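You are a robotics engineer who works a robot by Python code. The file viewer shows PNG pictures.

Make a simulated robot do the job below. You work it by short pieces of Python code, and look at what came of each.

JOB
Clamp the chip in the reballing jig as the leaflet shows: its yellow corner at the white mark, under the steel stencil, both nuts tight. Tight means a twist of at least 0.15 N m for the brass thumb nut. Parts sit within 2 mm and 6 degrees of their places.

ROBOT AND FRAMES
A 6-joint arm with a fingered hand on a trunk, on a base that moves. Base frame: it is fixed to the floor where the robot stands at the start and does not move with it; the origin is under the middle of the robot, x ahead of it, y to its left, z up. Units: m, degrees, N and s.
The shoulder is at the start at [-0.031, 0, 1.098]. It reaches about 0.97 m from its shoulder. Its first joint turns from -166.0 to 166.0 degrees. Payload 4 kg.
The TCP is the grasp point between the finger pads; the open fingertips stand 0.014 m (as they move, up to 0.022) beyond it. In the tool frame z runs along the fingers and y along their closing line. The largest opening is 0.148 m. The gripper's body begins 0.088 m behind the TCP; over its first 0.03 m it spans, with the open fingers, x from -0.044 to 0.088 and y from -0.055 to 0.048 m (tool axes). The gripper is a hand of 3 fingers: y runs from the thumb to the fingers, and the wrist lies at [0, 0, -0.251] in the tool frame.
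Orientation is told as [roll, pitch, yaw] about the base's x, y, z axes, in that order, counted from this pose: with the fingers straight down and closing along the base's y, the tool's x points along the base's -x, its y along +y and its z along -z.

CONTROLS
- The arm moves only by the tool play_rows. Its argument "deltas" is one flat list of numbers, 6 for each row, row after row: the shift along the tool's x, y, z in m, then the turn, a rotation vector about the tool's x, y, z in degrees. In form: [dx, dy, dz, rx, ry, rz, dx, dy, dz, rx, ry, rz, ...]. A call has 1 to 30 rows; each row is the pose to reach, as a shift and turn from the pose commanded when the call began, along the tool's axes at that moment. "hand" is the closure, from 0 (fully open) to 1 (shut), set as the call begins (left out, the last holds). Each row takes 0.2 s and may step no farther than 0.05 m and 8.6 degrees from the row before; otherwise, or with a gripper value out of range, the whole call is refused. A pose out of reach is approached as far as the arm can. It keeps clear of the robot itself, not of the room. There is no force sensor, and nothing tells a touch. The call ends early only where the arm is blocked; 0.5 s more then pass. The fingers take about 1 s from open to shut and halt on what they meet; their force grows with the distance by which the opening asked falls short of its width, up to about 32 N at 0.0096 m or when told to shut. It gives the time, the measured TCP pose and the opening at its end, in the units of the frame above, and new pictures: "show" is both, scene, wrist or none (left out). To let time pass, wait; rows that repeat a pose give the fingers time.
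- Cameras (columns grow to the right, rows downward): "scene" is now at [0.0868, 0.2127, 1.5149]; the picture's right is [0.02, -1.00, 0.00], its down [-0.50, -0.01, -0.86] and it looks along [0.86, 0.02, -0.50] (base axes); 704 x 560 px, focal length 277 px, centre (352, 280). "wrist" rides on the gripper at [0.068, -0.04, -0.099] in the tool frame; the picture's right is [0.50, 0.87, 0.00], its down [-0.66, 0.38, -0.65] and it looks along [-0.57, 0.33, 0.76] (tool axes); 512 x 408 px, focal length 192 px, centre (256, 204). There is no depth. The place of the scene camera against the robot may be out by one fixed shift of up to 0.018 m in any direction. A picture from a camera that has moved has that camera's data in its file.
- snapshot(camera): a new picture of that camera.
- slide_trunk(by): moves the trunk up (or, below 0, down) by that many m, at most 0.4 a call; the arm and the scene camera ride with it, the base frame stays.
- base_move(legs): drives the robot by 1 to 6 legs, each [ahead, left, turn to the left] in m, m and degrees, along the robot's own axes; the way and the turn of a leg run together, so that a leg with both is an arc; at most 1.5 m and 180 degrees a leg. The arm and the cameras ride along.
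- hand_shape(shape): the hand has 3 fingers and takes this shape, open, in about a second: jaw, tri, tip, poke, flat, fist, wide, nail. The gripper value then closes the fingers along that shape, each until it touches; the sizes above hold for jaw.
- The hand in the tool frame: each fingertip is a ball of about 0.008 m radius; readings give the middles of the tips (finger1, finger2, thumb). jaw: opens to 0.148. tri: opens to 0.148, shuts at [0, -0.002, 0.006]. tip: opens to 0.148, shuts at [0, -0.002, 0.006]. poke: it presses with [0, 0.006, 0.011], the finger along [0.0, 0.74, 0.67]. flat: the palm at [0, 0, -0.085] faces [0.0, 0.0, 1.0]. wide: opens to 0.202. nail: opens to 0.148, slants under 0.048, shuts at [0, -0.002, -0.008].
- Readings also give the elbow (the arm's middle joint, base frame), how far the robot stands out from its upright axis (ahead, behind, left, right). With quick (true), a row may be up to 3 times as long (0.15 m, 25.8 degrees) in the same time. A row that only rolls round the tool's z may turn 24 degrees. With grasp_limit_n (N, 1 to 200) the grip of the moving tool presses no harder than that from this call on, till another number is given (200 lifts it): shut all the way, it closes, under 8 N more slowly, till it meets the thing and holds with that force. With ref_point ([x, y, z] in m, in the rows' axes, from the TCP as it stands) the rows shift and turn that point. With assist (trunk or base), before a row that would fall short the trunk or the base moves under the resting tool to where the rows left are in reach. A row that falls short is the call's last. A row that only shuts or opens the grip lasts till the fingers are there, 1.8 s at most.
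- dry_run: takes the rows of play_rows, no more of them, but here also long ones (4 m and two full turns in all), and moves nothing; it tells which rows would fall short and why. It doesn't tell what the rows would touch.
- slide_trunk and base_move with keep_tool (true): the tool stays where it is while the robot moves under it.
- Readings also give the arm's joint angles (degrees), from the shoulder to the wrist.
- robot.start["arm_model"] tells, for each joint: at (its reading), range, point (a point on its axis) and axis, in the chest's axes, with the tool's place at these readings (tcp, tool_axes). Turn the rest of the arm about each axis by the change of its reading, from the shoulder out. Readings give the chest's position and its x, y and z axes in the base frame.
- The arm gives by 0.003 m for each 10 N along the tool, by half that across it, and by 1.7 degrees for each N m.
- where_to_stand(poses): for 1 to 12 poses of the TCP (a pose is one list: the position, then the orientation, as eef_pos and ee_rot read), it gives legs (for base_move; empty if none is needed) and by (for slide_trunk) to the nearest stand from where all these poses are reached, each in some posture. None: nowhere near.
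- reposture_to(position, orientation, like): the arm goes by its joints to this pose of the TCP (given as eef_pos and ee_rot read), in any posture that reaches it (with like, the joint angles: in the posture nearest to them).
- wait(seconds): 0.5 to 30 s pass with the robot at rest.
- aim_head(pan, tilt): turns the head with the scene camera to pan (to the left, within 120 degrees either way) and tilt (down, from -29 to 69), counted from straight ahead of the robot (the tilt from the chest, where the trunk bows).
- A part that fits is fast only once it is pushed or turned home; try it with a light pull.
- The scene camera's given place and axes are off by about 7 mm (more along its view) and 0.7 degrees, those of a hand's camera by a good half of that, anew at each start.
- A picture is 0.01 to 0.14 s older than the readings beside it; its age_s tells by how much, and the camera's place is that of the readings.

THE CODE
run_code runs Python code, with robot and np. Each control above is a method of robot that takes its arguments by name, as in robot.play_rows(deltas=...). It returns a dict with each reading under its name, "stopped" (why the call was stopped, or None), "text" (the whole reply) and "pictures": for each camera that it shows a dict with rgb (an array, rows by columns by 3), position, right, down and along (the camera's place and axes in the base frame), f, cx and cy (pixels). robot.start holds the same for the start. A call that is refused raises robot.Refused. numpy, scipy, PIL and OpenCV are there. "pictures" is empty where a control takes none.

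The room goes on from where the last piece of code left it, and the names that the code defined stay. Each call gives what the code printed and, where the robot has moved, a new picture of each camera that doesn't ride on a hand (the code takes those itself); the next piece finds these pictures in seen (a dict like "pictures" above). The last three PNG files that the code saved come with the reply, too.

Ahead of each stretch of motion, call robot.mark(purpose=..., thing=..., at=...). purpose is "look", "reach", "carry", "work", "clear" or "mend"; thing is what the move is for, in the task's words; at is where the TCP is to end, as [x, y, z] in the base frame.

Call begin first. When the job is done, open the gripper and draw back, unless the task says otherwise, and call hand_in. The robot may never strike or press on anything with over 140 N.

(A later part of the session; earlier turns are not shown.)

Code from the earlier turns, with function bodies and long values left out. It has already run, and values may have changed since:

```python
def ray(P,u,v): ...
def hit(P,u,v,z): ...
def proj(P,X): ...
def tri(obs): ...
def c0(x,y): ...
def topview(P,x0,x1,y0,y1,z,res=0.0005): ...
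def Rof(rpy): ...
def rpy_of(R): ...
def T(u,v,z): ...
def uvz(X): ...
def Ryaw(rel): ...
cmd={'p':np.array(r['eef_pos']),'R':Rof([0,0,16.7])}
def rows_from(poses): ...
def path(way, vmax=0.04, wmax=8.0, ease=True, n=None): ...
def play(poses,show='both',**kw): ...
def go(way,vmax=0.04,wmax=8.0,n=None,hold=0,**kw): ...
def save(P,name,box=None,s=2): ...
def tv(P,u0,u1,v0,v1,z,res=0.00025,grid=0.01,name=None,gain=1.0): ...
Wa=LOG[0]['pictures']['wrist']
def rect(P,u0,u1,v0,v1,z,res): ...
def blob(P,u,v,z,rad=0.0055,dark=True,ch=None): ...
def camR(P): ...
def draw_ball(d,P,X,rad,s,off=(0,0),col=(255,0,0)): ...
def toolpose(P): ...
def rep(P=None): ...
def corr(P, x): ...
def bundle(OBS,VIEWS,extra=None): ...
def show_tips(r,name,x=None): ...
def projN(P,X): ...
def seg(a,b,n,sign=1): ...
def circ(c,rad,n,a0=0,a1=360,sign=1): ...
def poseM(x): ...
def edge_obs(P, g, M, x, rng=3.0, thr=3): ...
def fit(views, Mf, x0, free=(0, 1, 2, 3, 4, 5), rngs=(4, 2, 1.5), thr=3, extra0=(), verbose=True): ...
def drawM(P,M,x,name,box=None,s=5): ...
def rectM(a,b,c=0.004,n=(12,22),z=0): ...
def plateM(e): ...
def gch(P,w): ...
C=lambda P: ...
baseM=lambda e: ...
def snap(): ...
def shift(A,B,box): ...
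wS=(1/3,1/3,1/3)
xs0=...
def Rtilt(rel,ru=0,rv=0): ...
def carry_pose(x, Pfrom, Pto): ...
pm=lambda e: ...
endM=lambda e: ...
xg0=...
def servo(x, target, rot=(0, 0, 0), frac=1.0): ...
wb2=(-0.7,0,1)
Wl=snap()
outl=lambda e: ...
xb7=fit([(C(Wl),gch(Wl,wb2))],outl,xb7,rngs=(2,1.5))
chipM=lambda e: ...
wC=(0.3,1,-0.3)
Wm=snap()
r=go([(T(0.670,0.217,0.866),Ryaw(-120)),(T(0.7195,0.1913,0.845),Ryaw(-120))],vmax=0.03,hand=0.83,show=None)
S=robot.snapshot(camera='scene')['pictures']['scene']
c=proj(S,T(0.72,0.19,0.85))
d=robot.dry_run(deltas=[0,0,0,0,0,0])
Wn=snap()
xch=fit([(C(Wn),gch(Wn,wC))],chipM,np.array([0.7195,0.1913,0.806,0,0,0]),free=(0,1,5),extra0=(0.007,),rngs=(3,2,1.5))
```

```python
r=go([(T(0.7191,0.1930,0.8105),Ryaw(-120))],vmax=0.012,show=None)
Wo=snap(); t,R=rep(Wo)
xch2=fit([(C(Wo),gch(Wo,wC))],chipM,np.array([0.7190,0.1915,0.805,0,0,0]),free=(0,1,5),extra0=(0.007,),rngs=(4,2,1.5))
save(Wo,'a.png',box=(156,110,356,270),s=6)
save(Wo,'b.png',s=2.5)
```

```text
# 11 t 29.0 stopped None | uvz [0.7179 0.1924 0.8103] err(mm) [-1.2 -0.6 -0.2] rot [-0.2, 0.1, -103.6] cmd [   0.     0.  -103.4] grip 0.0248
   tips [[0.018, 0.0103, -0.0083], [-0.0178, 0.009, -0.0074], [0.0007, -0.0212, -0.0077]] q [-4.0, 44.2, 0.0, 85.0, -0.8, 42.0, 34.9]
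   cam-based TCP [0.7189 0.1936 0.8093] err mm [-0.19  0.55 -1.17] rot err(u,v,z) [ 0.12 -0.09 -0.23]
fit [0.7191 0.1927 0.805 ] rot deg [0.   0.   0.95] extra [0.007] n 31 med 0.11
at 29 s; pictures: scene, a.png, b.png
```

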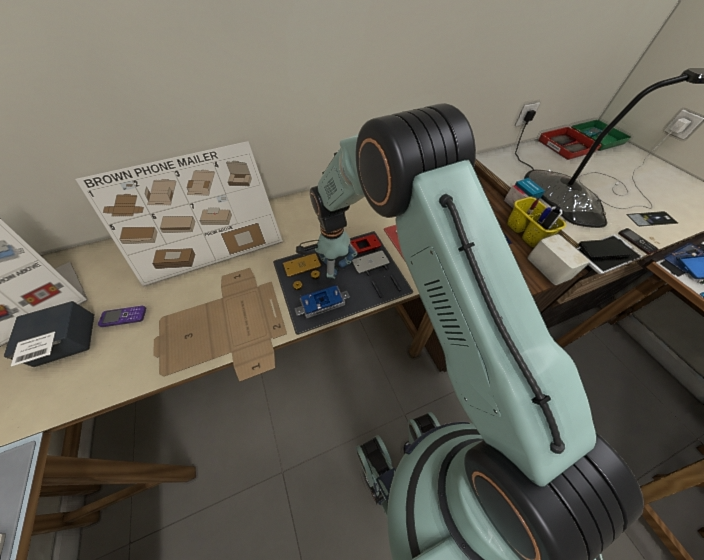

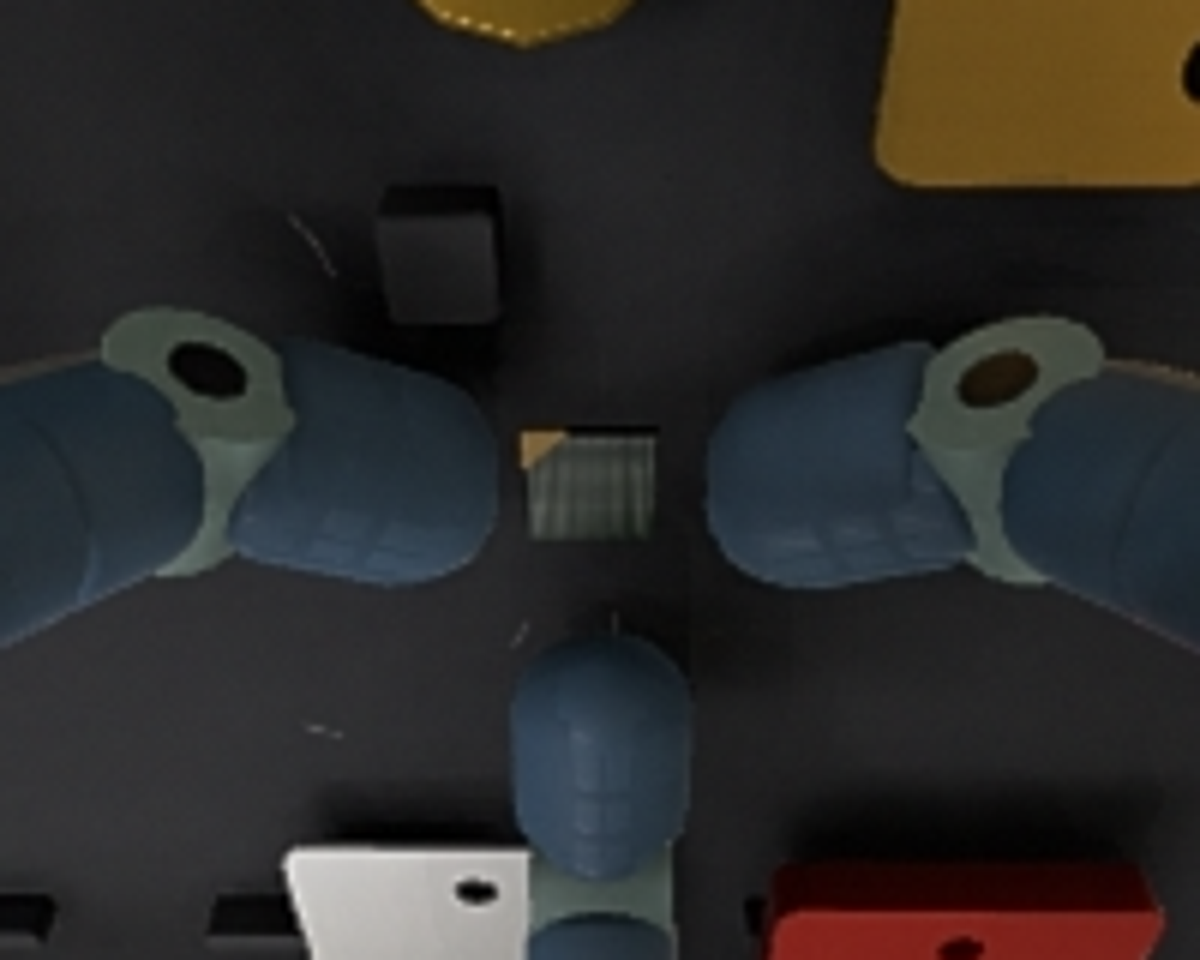

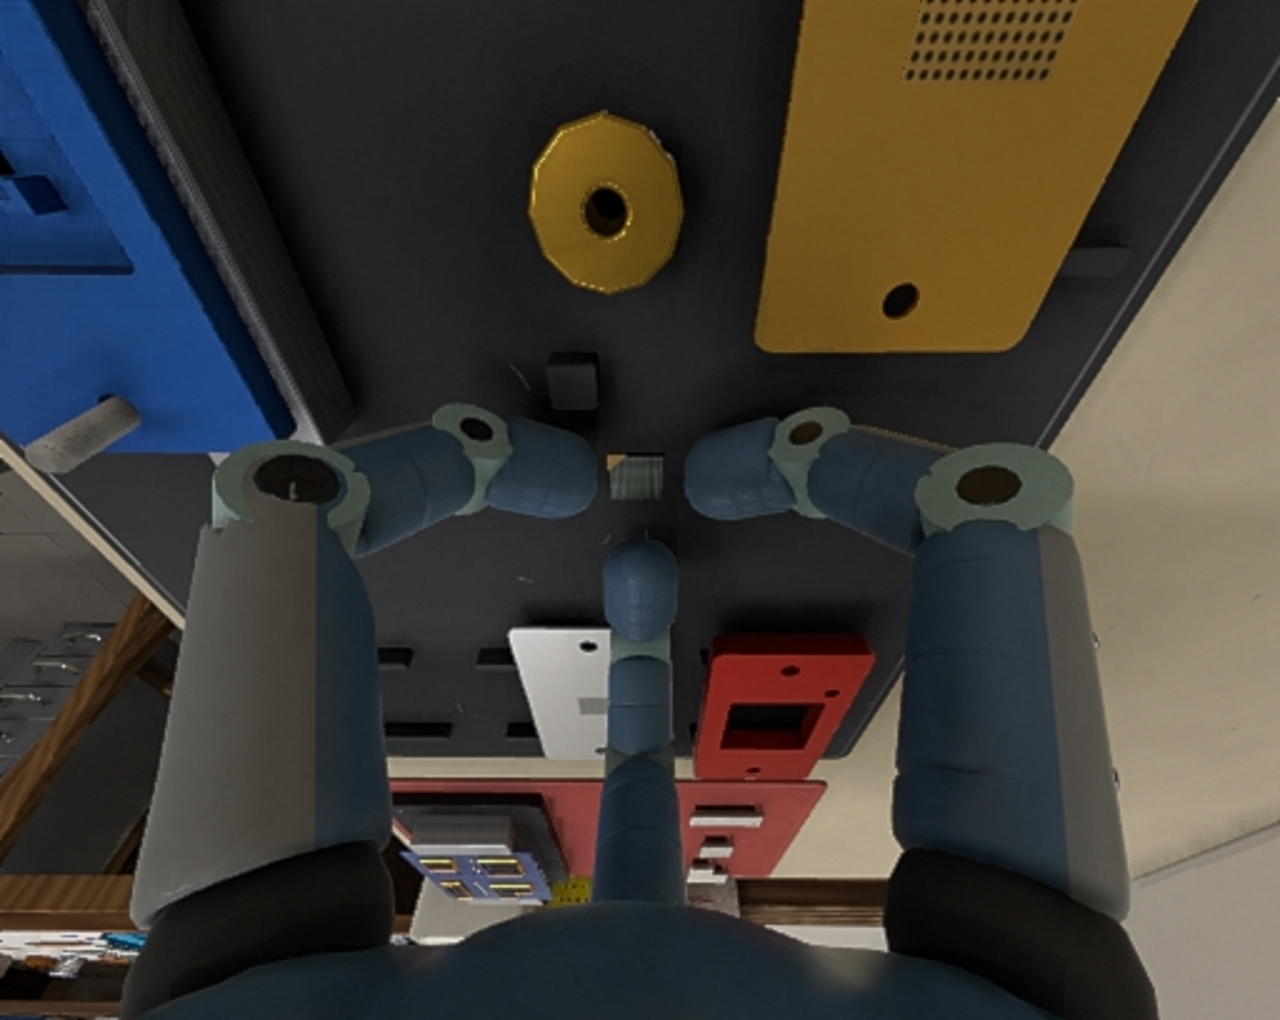

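```python
def withpose(P,Q):
    D=dict(Q); D['rgb']=P['rgb']; return D
goldM=lambda e:seg((0.027,-0.047,0),(0.027,0.0,0),14)+seg((-0.027,0.0,0),(-0.027,-0.047,0),14)+seg((-0.023,-0.052,0),(0.023,-0.052,0),12)+circ((0,-0.042,0),0.003,16,sign=-1)
wY=(1,0,-1)
g1=fit([(C(Wo),gch(Wo,wY))],goldM,np.array([0.7703,0.2816,0.812,0,0,0]),free=(0,1,2,5),rngs=(5,3,2,1.5))
r=go([(T(0.7183,0.1930,0.8045),Ryaw(-120))],n=3,show=None)
Wp=snap(); t,R=rep(Wp)
g2=fit([(withpose(Wp,C(Wo)),gch(Wp,wY))],goldM,g1+[0.0008,0,0.005,0,0,0],free=(0,1,2,5),rngs=(5,3,2,1.5))
print('true camera motion mm',-(g2-g1)[:3]*1000)
save(Wp,'a.png',box=(156,110,356,270),s=6)
```

```text
fit [0.7699 0.2825 0.8128] rot deg [ 0.    0.   -0.07] extra [] n 54 med 0.09
# 12 t 30.0 stopped None | uvz [0.7189 0.1927 0.8054] err(mm) [ 0.6 -0.3  0.9] rot [-0.2, 0.1, -103.6] cmd [   0.     0.  -103.4] grip 0.0248
   tips [[0.018, 0.0103, -0.0083], [-0.0178, 0.009, -0.0074], [0.0007, -0.0212, -0.0077]] q [-4.0, 44.8, 0.0, 85.0, -0.8, 41.3, 34.9]
   cam-based TCP [0.7182 0.1937 0.803 ] err mm [-0.09  0.71 -1.5 ] rot err(u,v,z) [ 0.15  0.08 -0.26]
fit [0.7703 0.2823 0.8191] rot deg [ 0.    0.   -0.06] extra [] n 54 med 0.08
true camera motion mm [-0.3588  0.2038 -6.2971]
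at 30 s; pictures: scene, a.png
```

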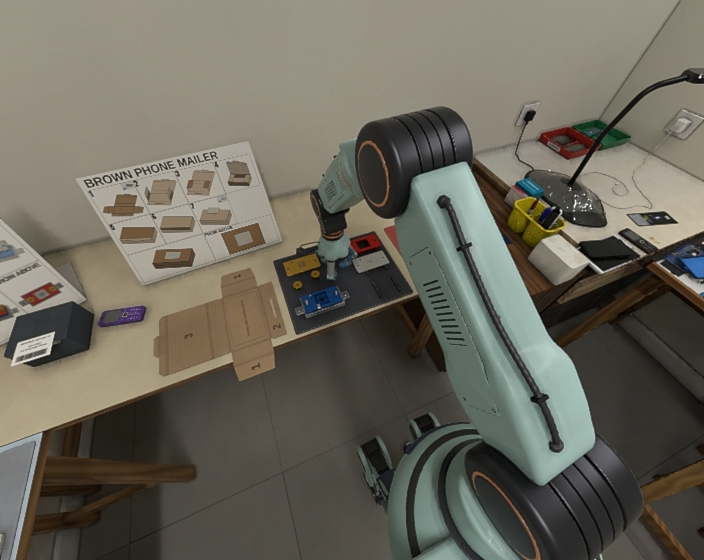

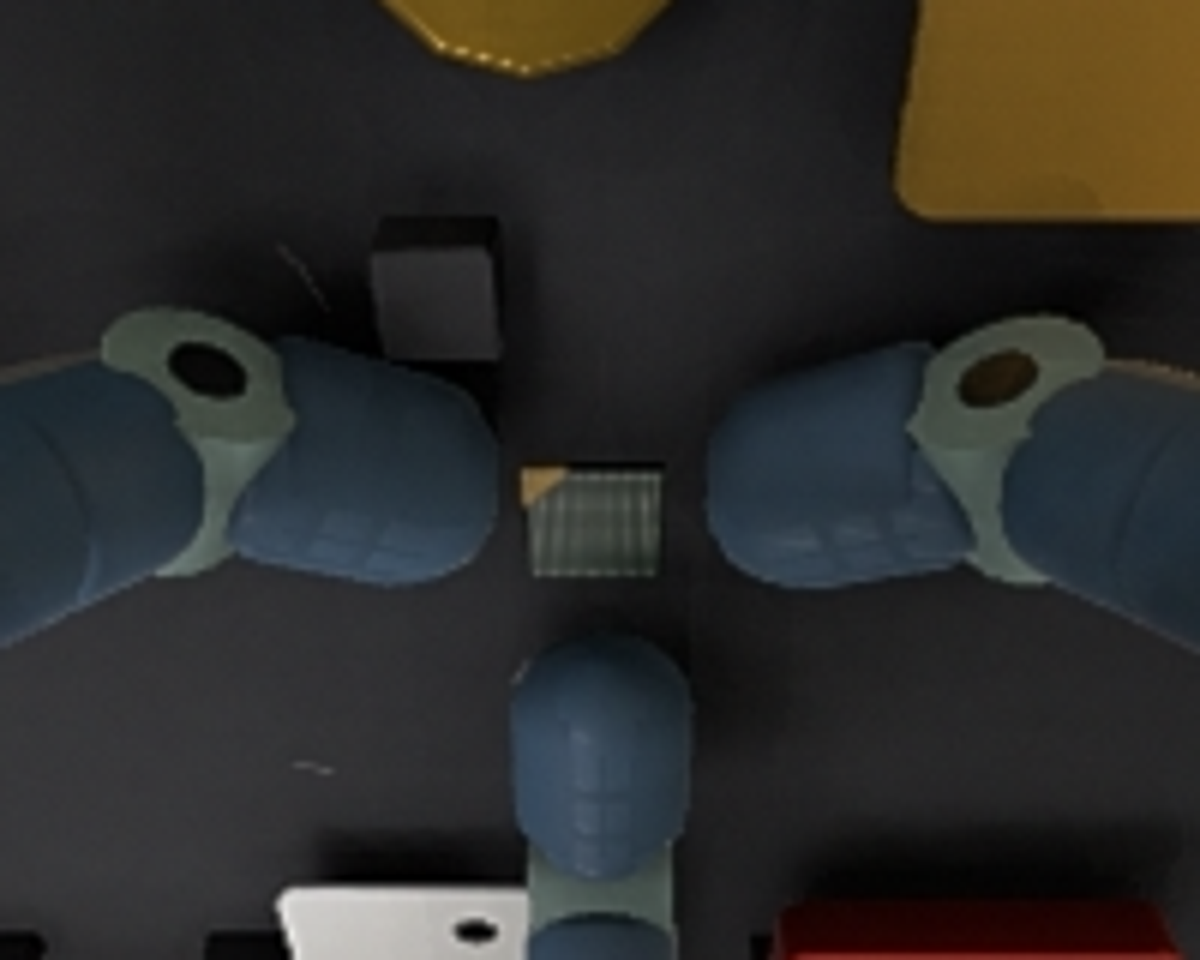

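```python
r=go([(T(0.7180,0.1930,0.8020),Ryaw(-120))],n=2,show=None)
Wq=snap(); t,R=rep(Wq)
g3=fit([(withpose(Wq,C(Wo)),gch(Wq,wY))],goldM,g2+[0.0,0,0.001,0,0,0],free=(0,1,2,5),rngs=(4,3,2,1.5))
print('true camera motion mm',-(g3-g2)[:3]*1000)
for box in [(175,160,240,215),(275,160,345,215),(238,212,275,262)]: print(shift(Wp,Wq,box))
save(Wq,'a.png',box=(156,110,356,270),s=6)
```

```text
# 13 t 30.7 stopped None | uvz [0.7186 0.1943 0.8031] err(mm) [0.6 1.3 1.1] rot [-0.1, 0.1, -103.6] cmd [   0.     0.  -103.4] grip 0.0248
   tips [[0.018, 0.0103, -0.0083], [-0.0178, 0.009, -0.0074], [0.0007, -0.0212, -0.0077]] q [-4.2, 45.1, 0.0, 85.0, -0.9, 41.1, 35.1]
   cam-based TCP [0.718  0.1948 0.8007] err mm [ 0.    1.84 -1.28] rot err(u,v,z) [ 0.13  0.02 -0.2 ]
fit [0.7703 0.2814 0.8214] rot deg [ 0.    0.   -0.05] extra [] n 54 med 0.1
true camera motion mm [-0.0589  0.9098 -2.3129]
[-0.1107  0.1636]
[0.0187 0.105 ]
[0.1778 2.1925]
at 31 s; pictures: scene, a.png
```

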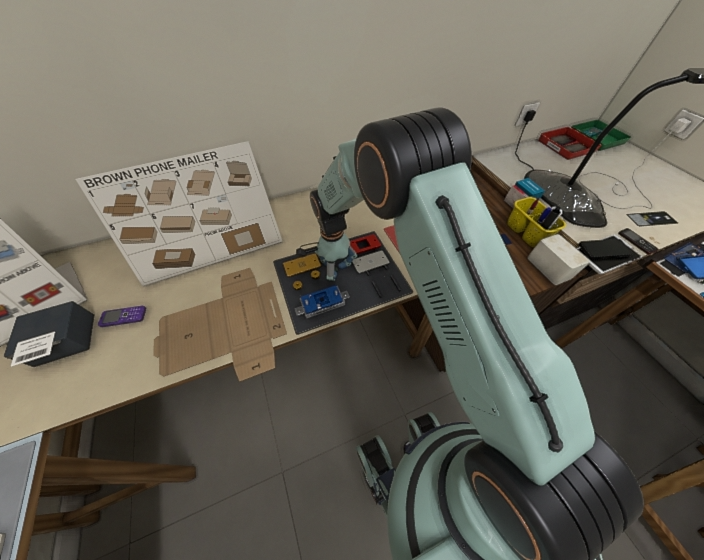

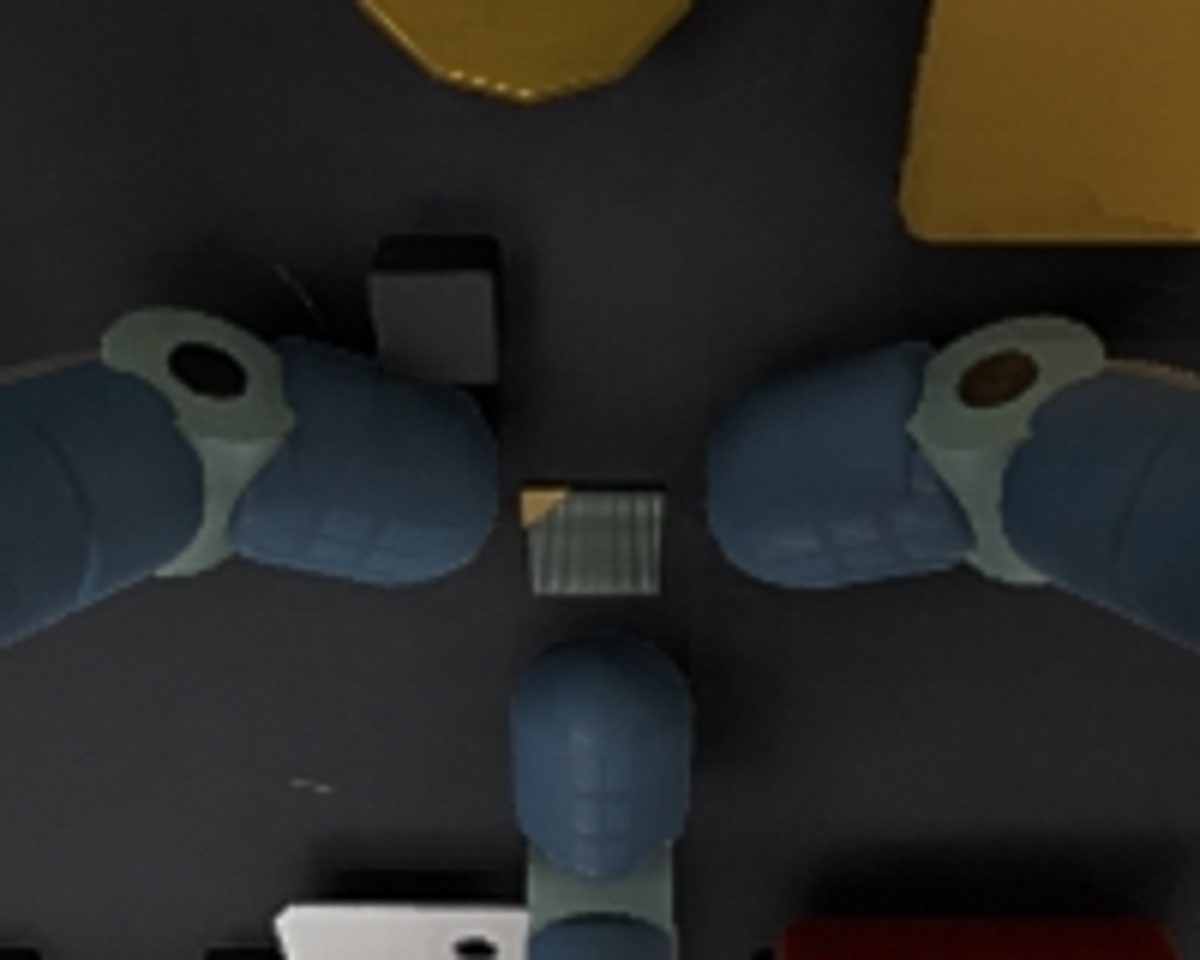

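```python
r=go([(T(0.7180,0.1925,0.8000),Ryaw(-120))],n=2,show=None)
Wr=snap(); t,R=rep(Wr)
g4=fit([(withpose(Wr,C(Wo)),gch(Wr,wY))],goldM,g3+[0.0,0,0.001,0,0,0],free=(0,1,2,5),rngs=(4,3,2,1.5))
print('true camera motion mm',-(g4-g3)[:3]*1000)
for box in [(175,160,200,185),(310,160,335,185),(243,232,268,275)]: print(shift(Wp,Wq,box),shift(Wq,Wr,box))
save(Wr,'a.png',box=(156,110,356,270),s=6)
```

```text
# 14 t 31.1 stopped None | uvz [0.7185 0.194  0.8029] err(mm) [0.5 1.5 2.9] rot [-0.1, 0.2, -103.6] cmd [   0.     0.  -103.4] grip 0.0247
   tips [[0.018, 0.0103, -0.0083], [-0.0164, 0.0099, -0.0079], [0.0007, -0.0212, -0.0077]] q [-4.1, 45.1, 0.0, 85.1, -0.8, 41.0, 35.0]
   cam-based TCP [0.7179 0.1945 0.8005] err mm [-0.14  2.03  0.48] rot err(u,v,z) [ 0.16 -0.03 -0.21]
fit [0.7706 0.2814 0.8218] rot deg [ 0.    0.   -0.08] extra [] n 54 med 0.1
true camera motion mm [-0.2462 -0.0735 -0.3616]
[-0.0195  0.025 ] [0.186 0.163]
[-0.0074  0.0832] [ 0.3315 -0.1264]
[0.182  0.1616] [0.2111 0.1623]
at 31 s; pictures: scene, a.png
```

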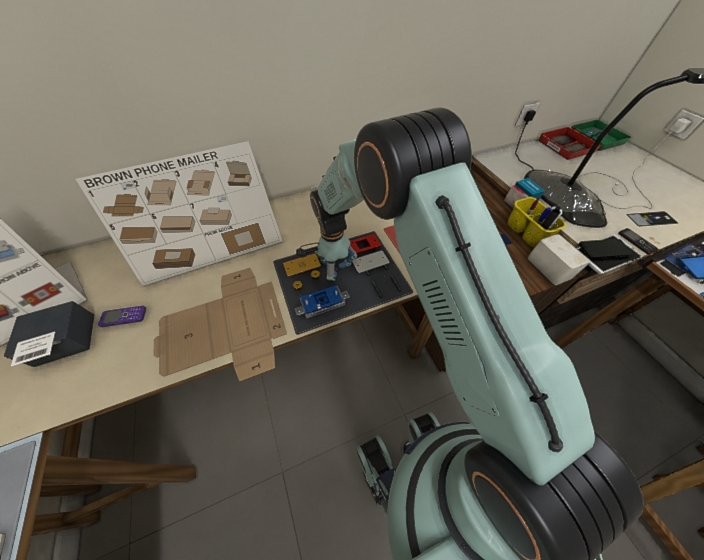

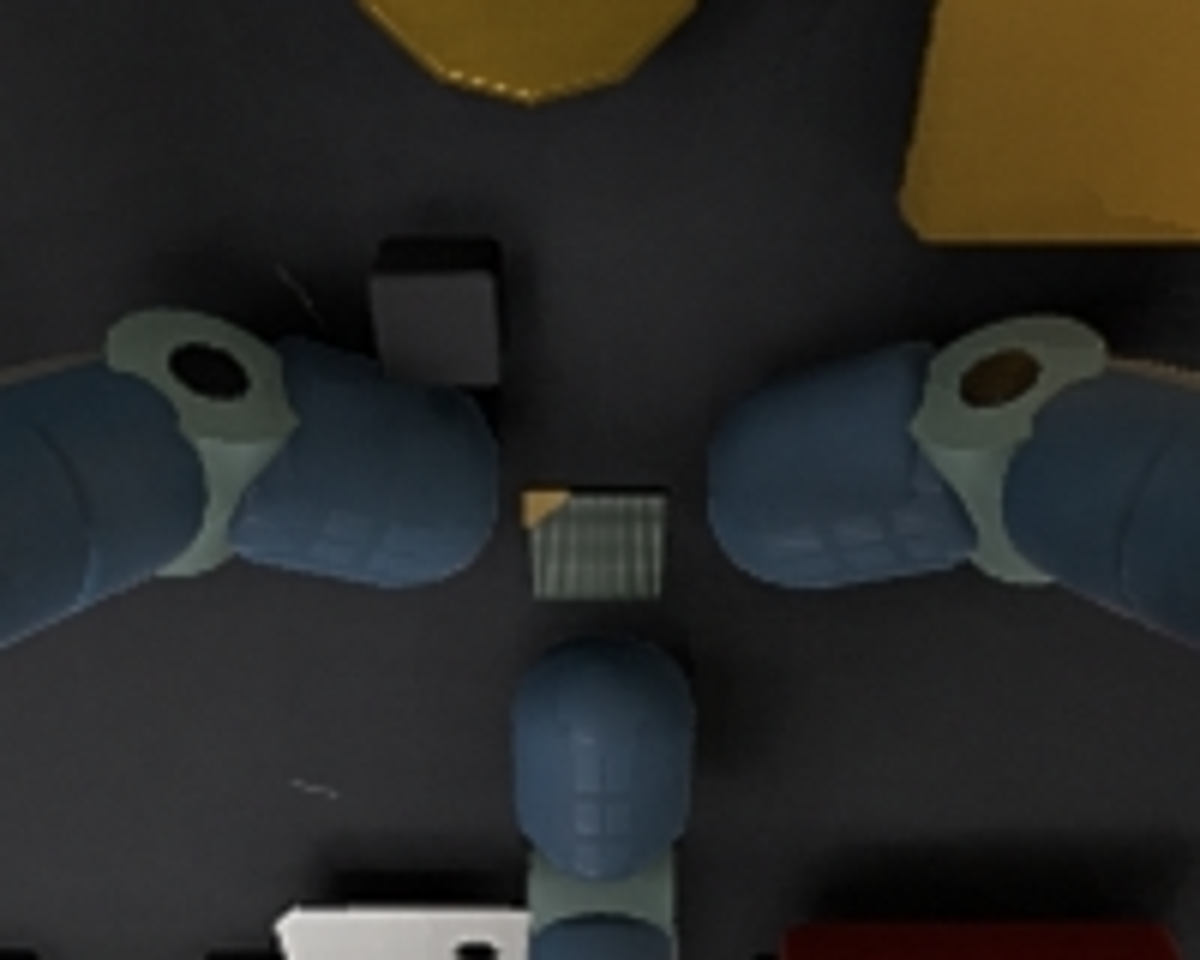

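```python
r=go([(T(0.7180,0.1925,0.8006),Ryaw(-120))],n=1,hold=4,hand=1.0,grasp_limit_n=5,show=None)
Ws=snap(); t,R=rep(Ws)
print(robot.dry_run(deltas=[0]*6)['text'])
save(Ws,'a.png',box=(196,140,316,260),s=9)
```

```text
# 15 t 32.3 stopped None | uvz [0.7185 0.1924 0.8026] err(mm) [ 0.5 -0.1  2. ] rot [-0.1, 0.2, -103.6] cmd [   0.     0.  -103.4] grip 0.0131
   tips [[0.0136, 0.0072, -0.0072], [-0.0124, 0.0068, -0.0071], [-0.0001, -0.0141, -0.0079]] q [-4.0, 45.2, 0.0, 84.9, -0.9, 41.0, 34.9]
   cam-based TCP [0.7205 0.1945 0.8009] err mm [2.47 1.95 0.31] rot err(u,v,z) [ 0.14 -0.04 -0.22]
every row is in reach
fingertips at the last pose, as now bent (base frame): [[0.643, 0.4, 0.808], [0.637, 0.376, 0.808], [0.619, 0.393, 0.808]]
at 32 s; pictures: scene, a.png
```

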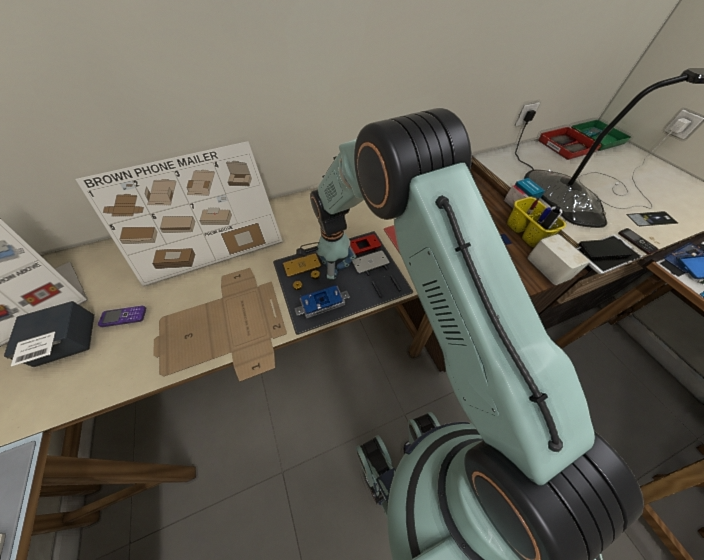

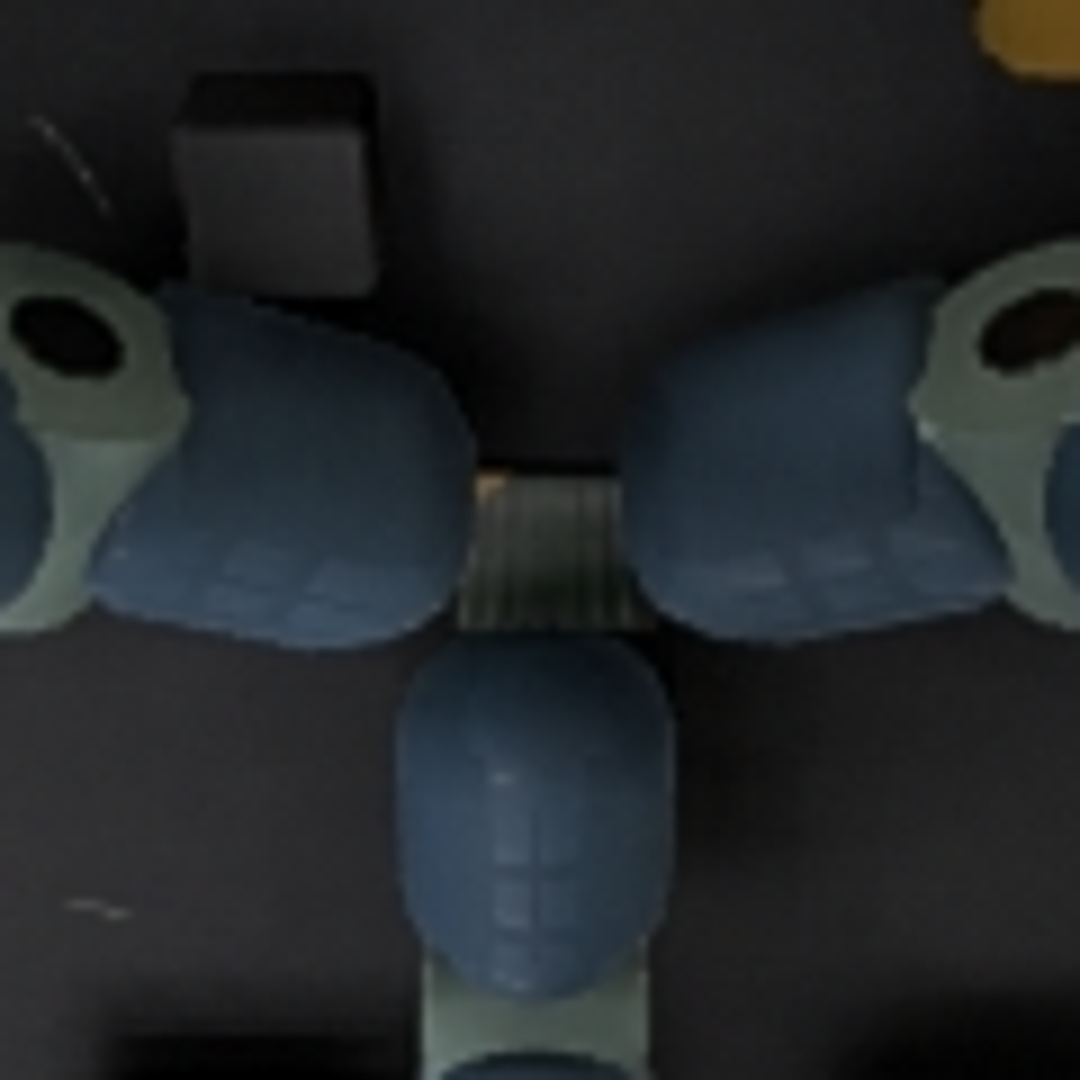

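```python
robot.mark(purpose="carry", thing="green chip", at=list(map(float,T(0.6215,0.267,0.826))))
p_=cmd['p'].copy()
r=play([(p_+T(0,0,dz),cmd['R']) for dz in (0.004,0.011,0.019,0.027,0.035)],show=None)
Wt=snap(); t,R=rep(Wt)
save(Wt,'a.png',box=(196,140,316,260),s=9)
```

```text
# 16 t 33.7 stopped None | uvz [0.7177 0.1937 0.8358] err(mm) [-0.3  1.2  0.2] rot [-0.2, 0.1, -103.6] cmd [   0.     0.  -103.4] grip 0.013
   tips [[0.0136, 0.0072, -0.0072], [-0.0124, 0.0068, -0.0071], [-0.0005, -0.0142, -0.0089]] q [-4.1, 41.5, 0.0, 85.7, -0.8, 43.9, 34.9]
   cam-based TCP [0.7169 0.1929 0.8339] err mm [-1.08  0.39 -1.74] rot err(u,v,z) [ 0.18  0.11 -0.21]
at 34 s; pictures: scene, a.png
```

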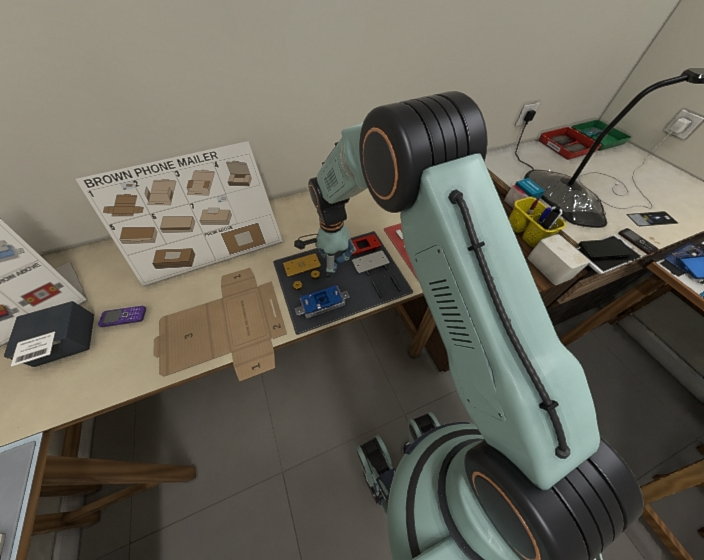

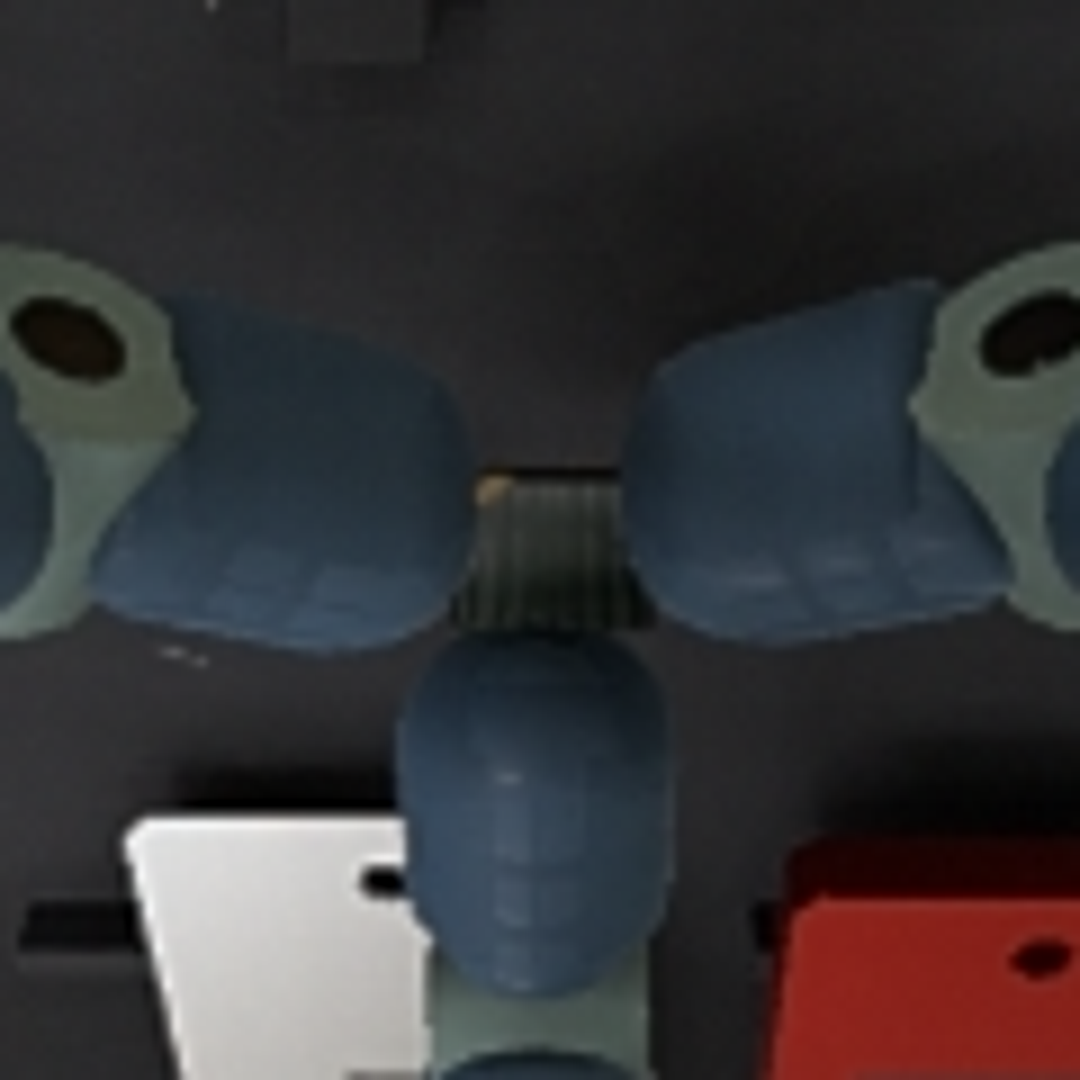

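```python
robot.mark(purpose="mend", thing="green chip (grip anew so the fingers clear the studs)", at=list(map(float,T(0.6983,0.1843,0.801))))
r=go([(T(0.702,0.187,0.818),Ryaw(-120)),(T(0.700,0.186,0.808),Ryaw(-120)),(T(0.700,0.186,0.8018),Ryaw(-120))],vmax=0.008,grasp_limit_n=3,show=None)
Wu=snap(); t,R=rep(Wu)
save(Wu,'a.png',box=(156,110,356,270),s=6)
```

```text
# 17 t 35.5 stopped None | uvz [0.6989 0.1856 0.8017] err(mm) [-1.1 -0.4 -0.1] rot [-0.2, 0.1, -103.6] cmd [   0.     0.  -103.4] grip 0.0135
   tips [[0.0136, 0.0072, -0.0072], [-0.013, 0.006, -0.0082], [0.0, -0.0144, -0.0079]] q [-3.4, 42.9, 0.0, 89.9, -0.7, 38.3, 34.3]
   cam-based TCP [0.6987 0.186  0.8019] err mm [-1.34  0.02  0.13] rot err(u,v,z) [ 0.13  0.1  -0.26]
at 36 s; pictures: scene, a.png
```

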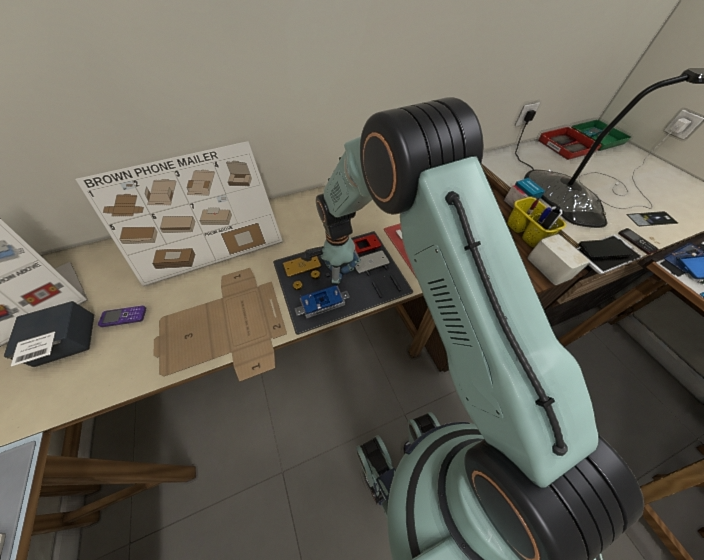

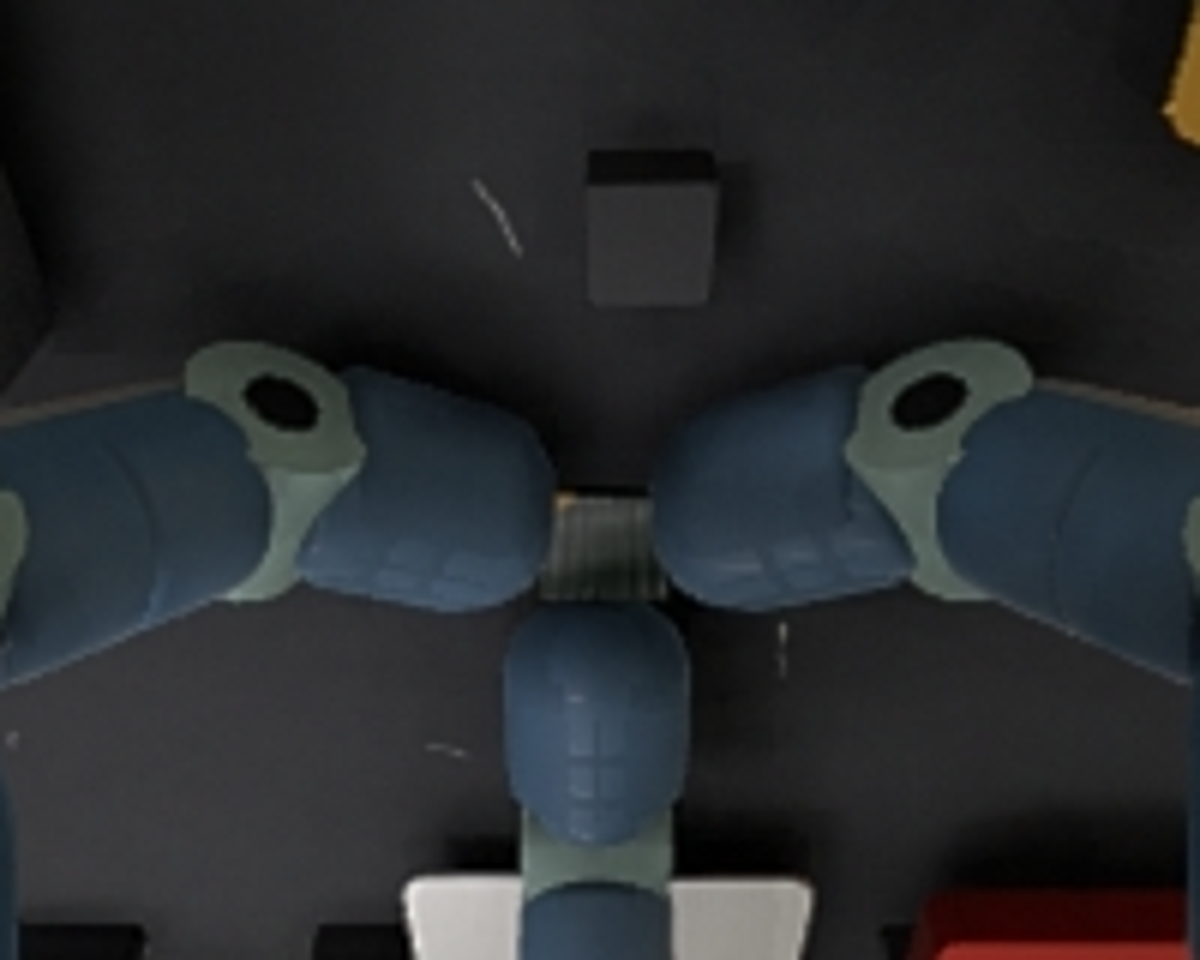

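```python
r=go([(cmd['p'],cmd['R'])],n=1,hand=0.83,show=None)
Wv=snap(); rep(Wv)
save(Wv,'a.png',box=(156,110,356,270),s=6)
c1=fit([(C(Wv),gch(Wv,wC))],chipM,np.array([0.699,0.184,0.8055,0,0,0]),free=(0,1,5),extra0=(0.007,),rngs=(4,2,1.5))
ps=[(T(0.6995,0.1855,0.805),Ryaw(-124)),(T(0.699,0.185,0.806),Ryaw(-135)),(T(0.6985,0.1845,0.805),Ryaw(-146)),(T(0.6983,0.1843,0.8035),Ryaw(-150))]
ps=[(T(0.700,0.186,0.8045),Ryaw(-120)),(T(0.6996,0.1856,0.806),Ryaw(-126)),(T(0.6992,0.1852,0.806),Ryaw(-134)),(T(0.6988,0.1848,0.806),Ryaw(-142)),(T(0.6984,0.1844,0.805),Ryaw(-148)),(T(0.6983,0.1843,0.8035),Ryaw(-150))]
r=play(ps,show=None)
Ww=snap(); rep(Ww)
c2=fit([(C(Ww),gch(Ww,wC))],chipM,c1[:6],free=(0,1,5),extra0=(0.007,),rngs=(4,2,1.5))
save(Ww,'b.png',box=(156,110,356,270),s=6)
```

```text
# 18 t 36.5 stopped None | uvz [0.6988 0.1854 0.8014] err(mm) [-1.2 -0.6 -0.4] rot [-0.2, 0.1, -103.6] cmd [   0.     0.  -103.4] grip 0.0242
   tips [[0.0178, 0.0105, -0.008], [-0.0178, 0.0082, -0.0085], [0.0007, -0.0201, -0.0096]] q [-3.4, 42.9, 0.0, 90.0, -0.7, 38.3, 34.3]
   cam-based TCP [0.6985 0.1858 0.8016] err mm [-1.48 -0.16 -0.16] rot err(u,v,z) [ 0.12  0.1  -0.26]
fit [0.6999 0.1829 0.8055] rot deg [0.   0.   0.73] extra [0.0072] n 32 med 0.14
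# 19 t 38.1 stopped None | uvz [0.699  0.1825 0.8015] err(mm) [ 0.7 -1.8 -2. ] rot [-0.2, -0.1, -133.5] cmd [   0.     0.  -133.4] grip 0.0257
   tips [[0.0178, 0.0105, -0.008], [-0.0176, 0.0098, -0.0082], [0.0002, -0.0219, -0.0085]] q [-3.2, 42.6, 0.0, 90.2, -0.7, 38.3, 64.0]
   cam-based TCP [0.6988 0.1842 0.8022] err mm [ 0.53 -0.07 -1.26] rot err(u,v,z) [ 0.08 -0.09 -0.17]
fit [0.7003 0.1836 0.8055] rot deg [0.   0.   0.13] extra [0.0071] n 32 med 0.08
at 38 s; pictures: scene, a.png, b.png
```

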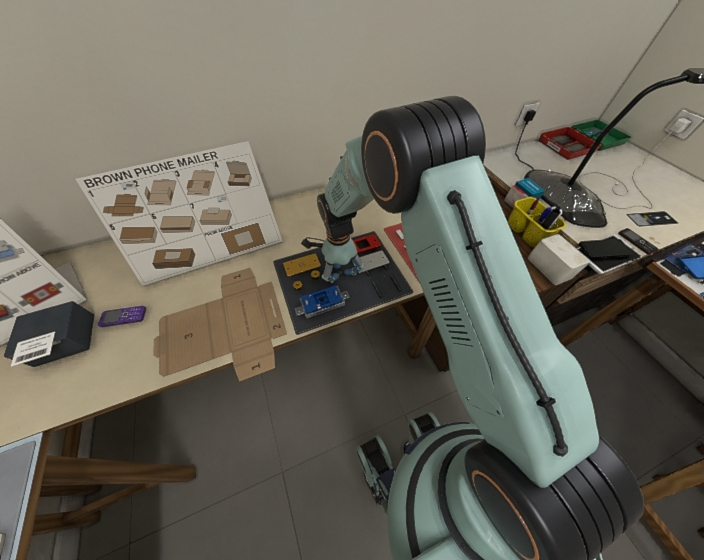

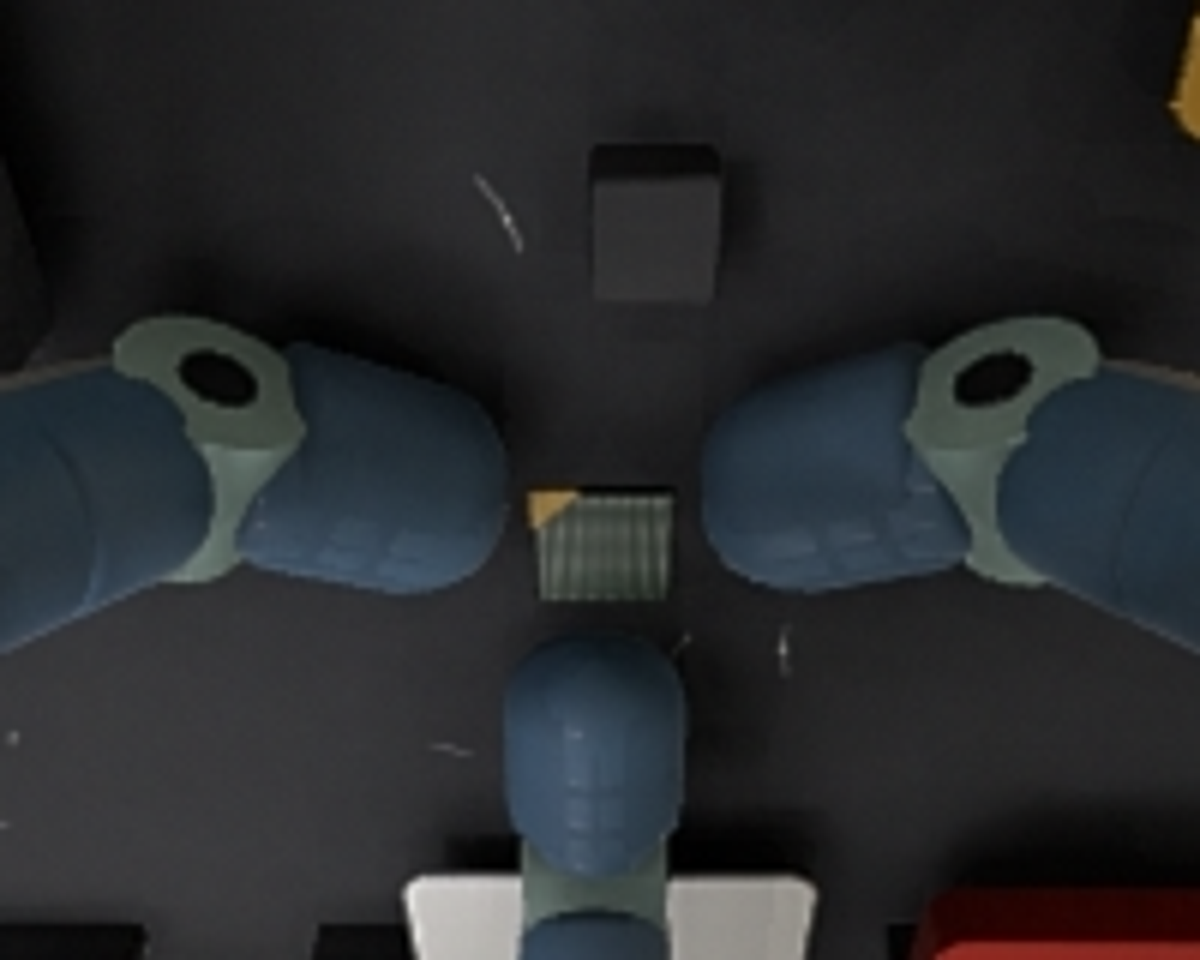

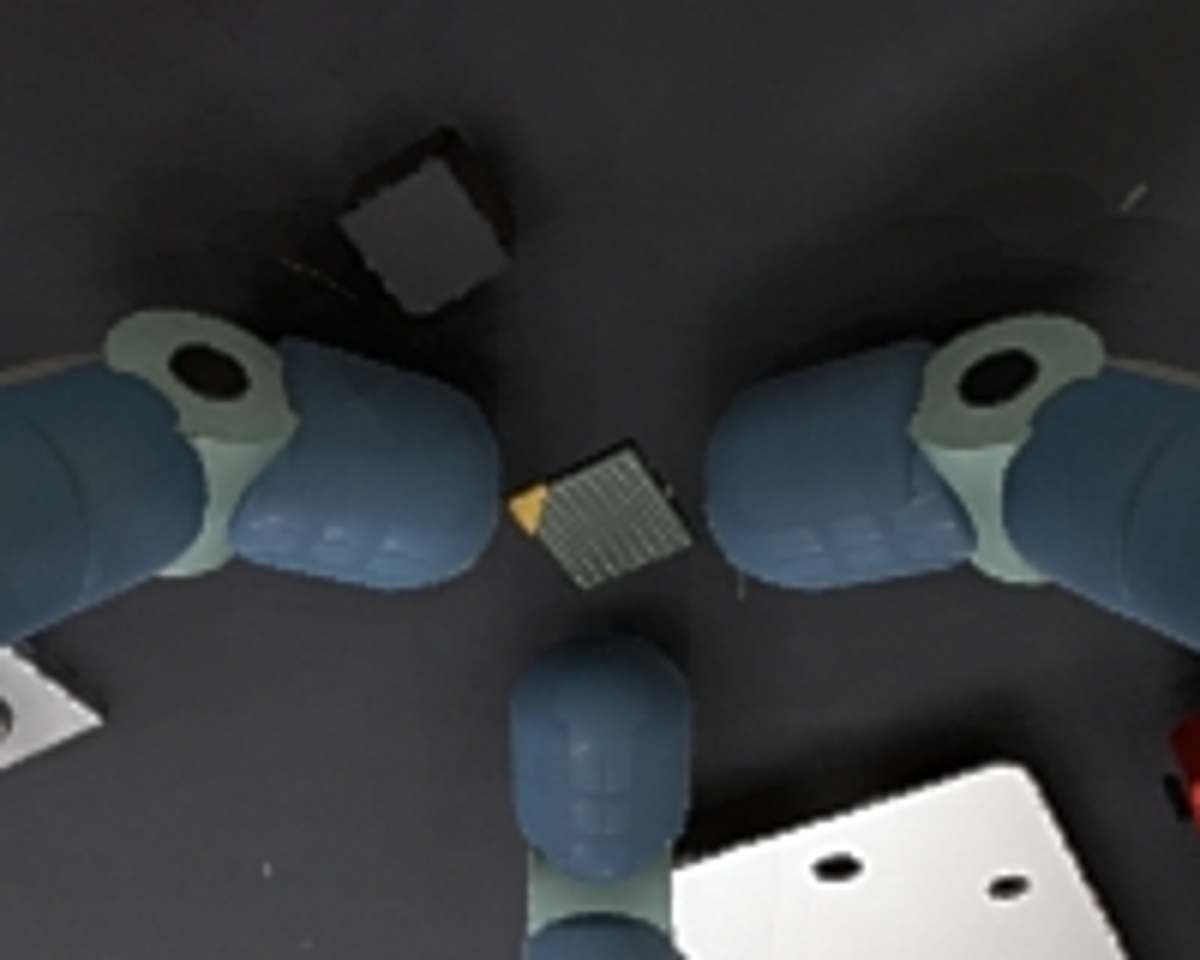

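```python
r=go([(T(0.6980,0.1843,0.8005),Ryaw(-150))],n=2,show=None)
Wx=snap(); rep(Wx)
c3=fit([(C(Wx),gch(Wx,wC))],chipM,c2[:6],free=(0,1,5),extra0=(0.007,),rngs=(4,2,1.5))
r=go([(T(0.6980,0.1843,0.8006),Ryaw(-150))],n=1,hold=2,hand=1.0,grasp_limit_n=5,show=None)
Wy=snap(); rep(Wy)
save(Wx,'a.png',box=(196,140,316,260),s=9)
save(Wy,'b.png',box=(196,140,316,260),s=9)
```

```text
# 20 t 38.5 stopped None | uvz [0.6991 0.1838 0.8014] err(mm) [ 1.1 -0.5  0.9] rot [-0.2, 0.0, -133.4] cmd [   0.     0.  -133.4] grip 0.0258
   tips [[0.018, 0.0104, -0.0094], [-0.0175, 0.0097, -0.0092], [0.0002, -0.0219, -0.0085]] q [-3.3, 42.9, 0.0, 90.1, -0.7, 38.1, 64.0]
   cam-based TCP [0.6981 0.1854 0.8007] err mm [0.07 1.05 0.18] rot err(u,v,z) [ 0.08 -0.03 -0.14]
fit [0.6992 0.184  0.8055] rot deg [0.   0.   0.02] extra [0.0071] n 32 med 0.11
# 21 t 39.6 stopped None | uvz [0.699  0.183  0.8017] err(mm) [ 1.  -1.3  1.1] rot [-0.1, 0.0, -133.4] cmd [   0.     0.  -133.4] grip 0.0116
   tips [[0.0128, 0.0075, -0.0078], [-0.0113, 0.0066, -0.0076], [0.0008, -0.013, -0.0081]] q [-3.2, 42.7, 0.0, 90.3, -0.7, 38.0, 64.0]
   cam-based TCP [0.6985 0.1828 0.8015] err mm [ 0.54 -1.46  0.91] rot err(u,v,z) [ 0.21 -0.05 -0.15]
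at 40 s; pictures: scene, a.png, b.png
```

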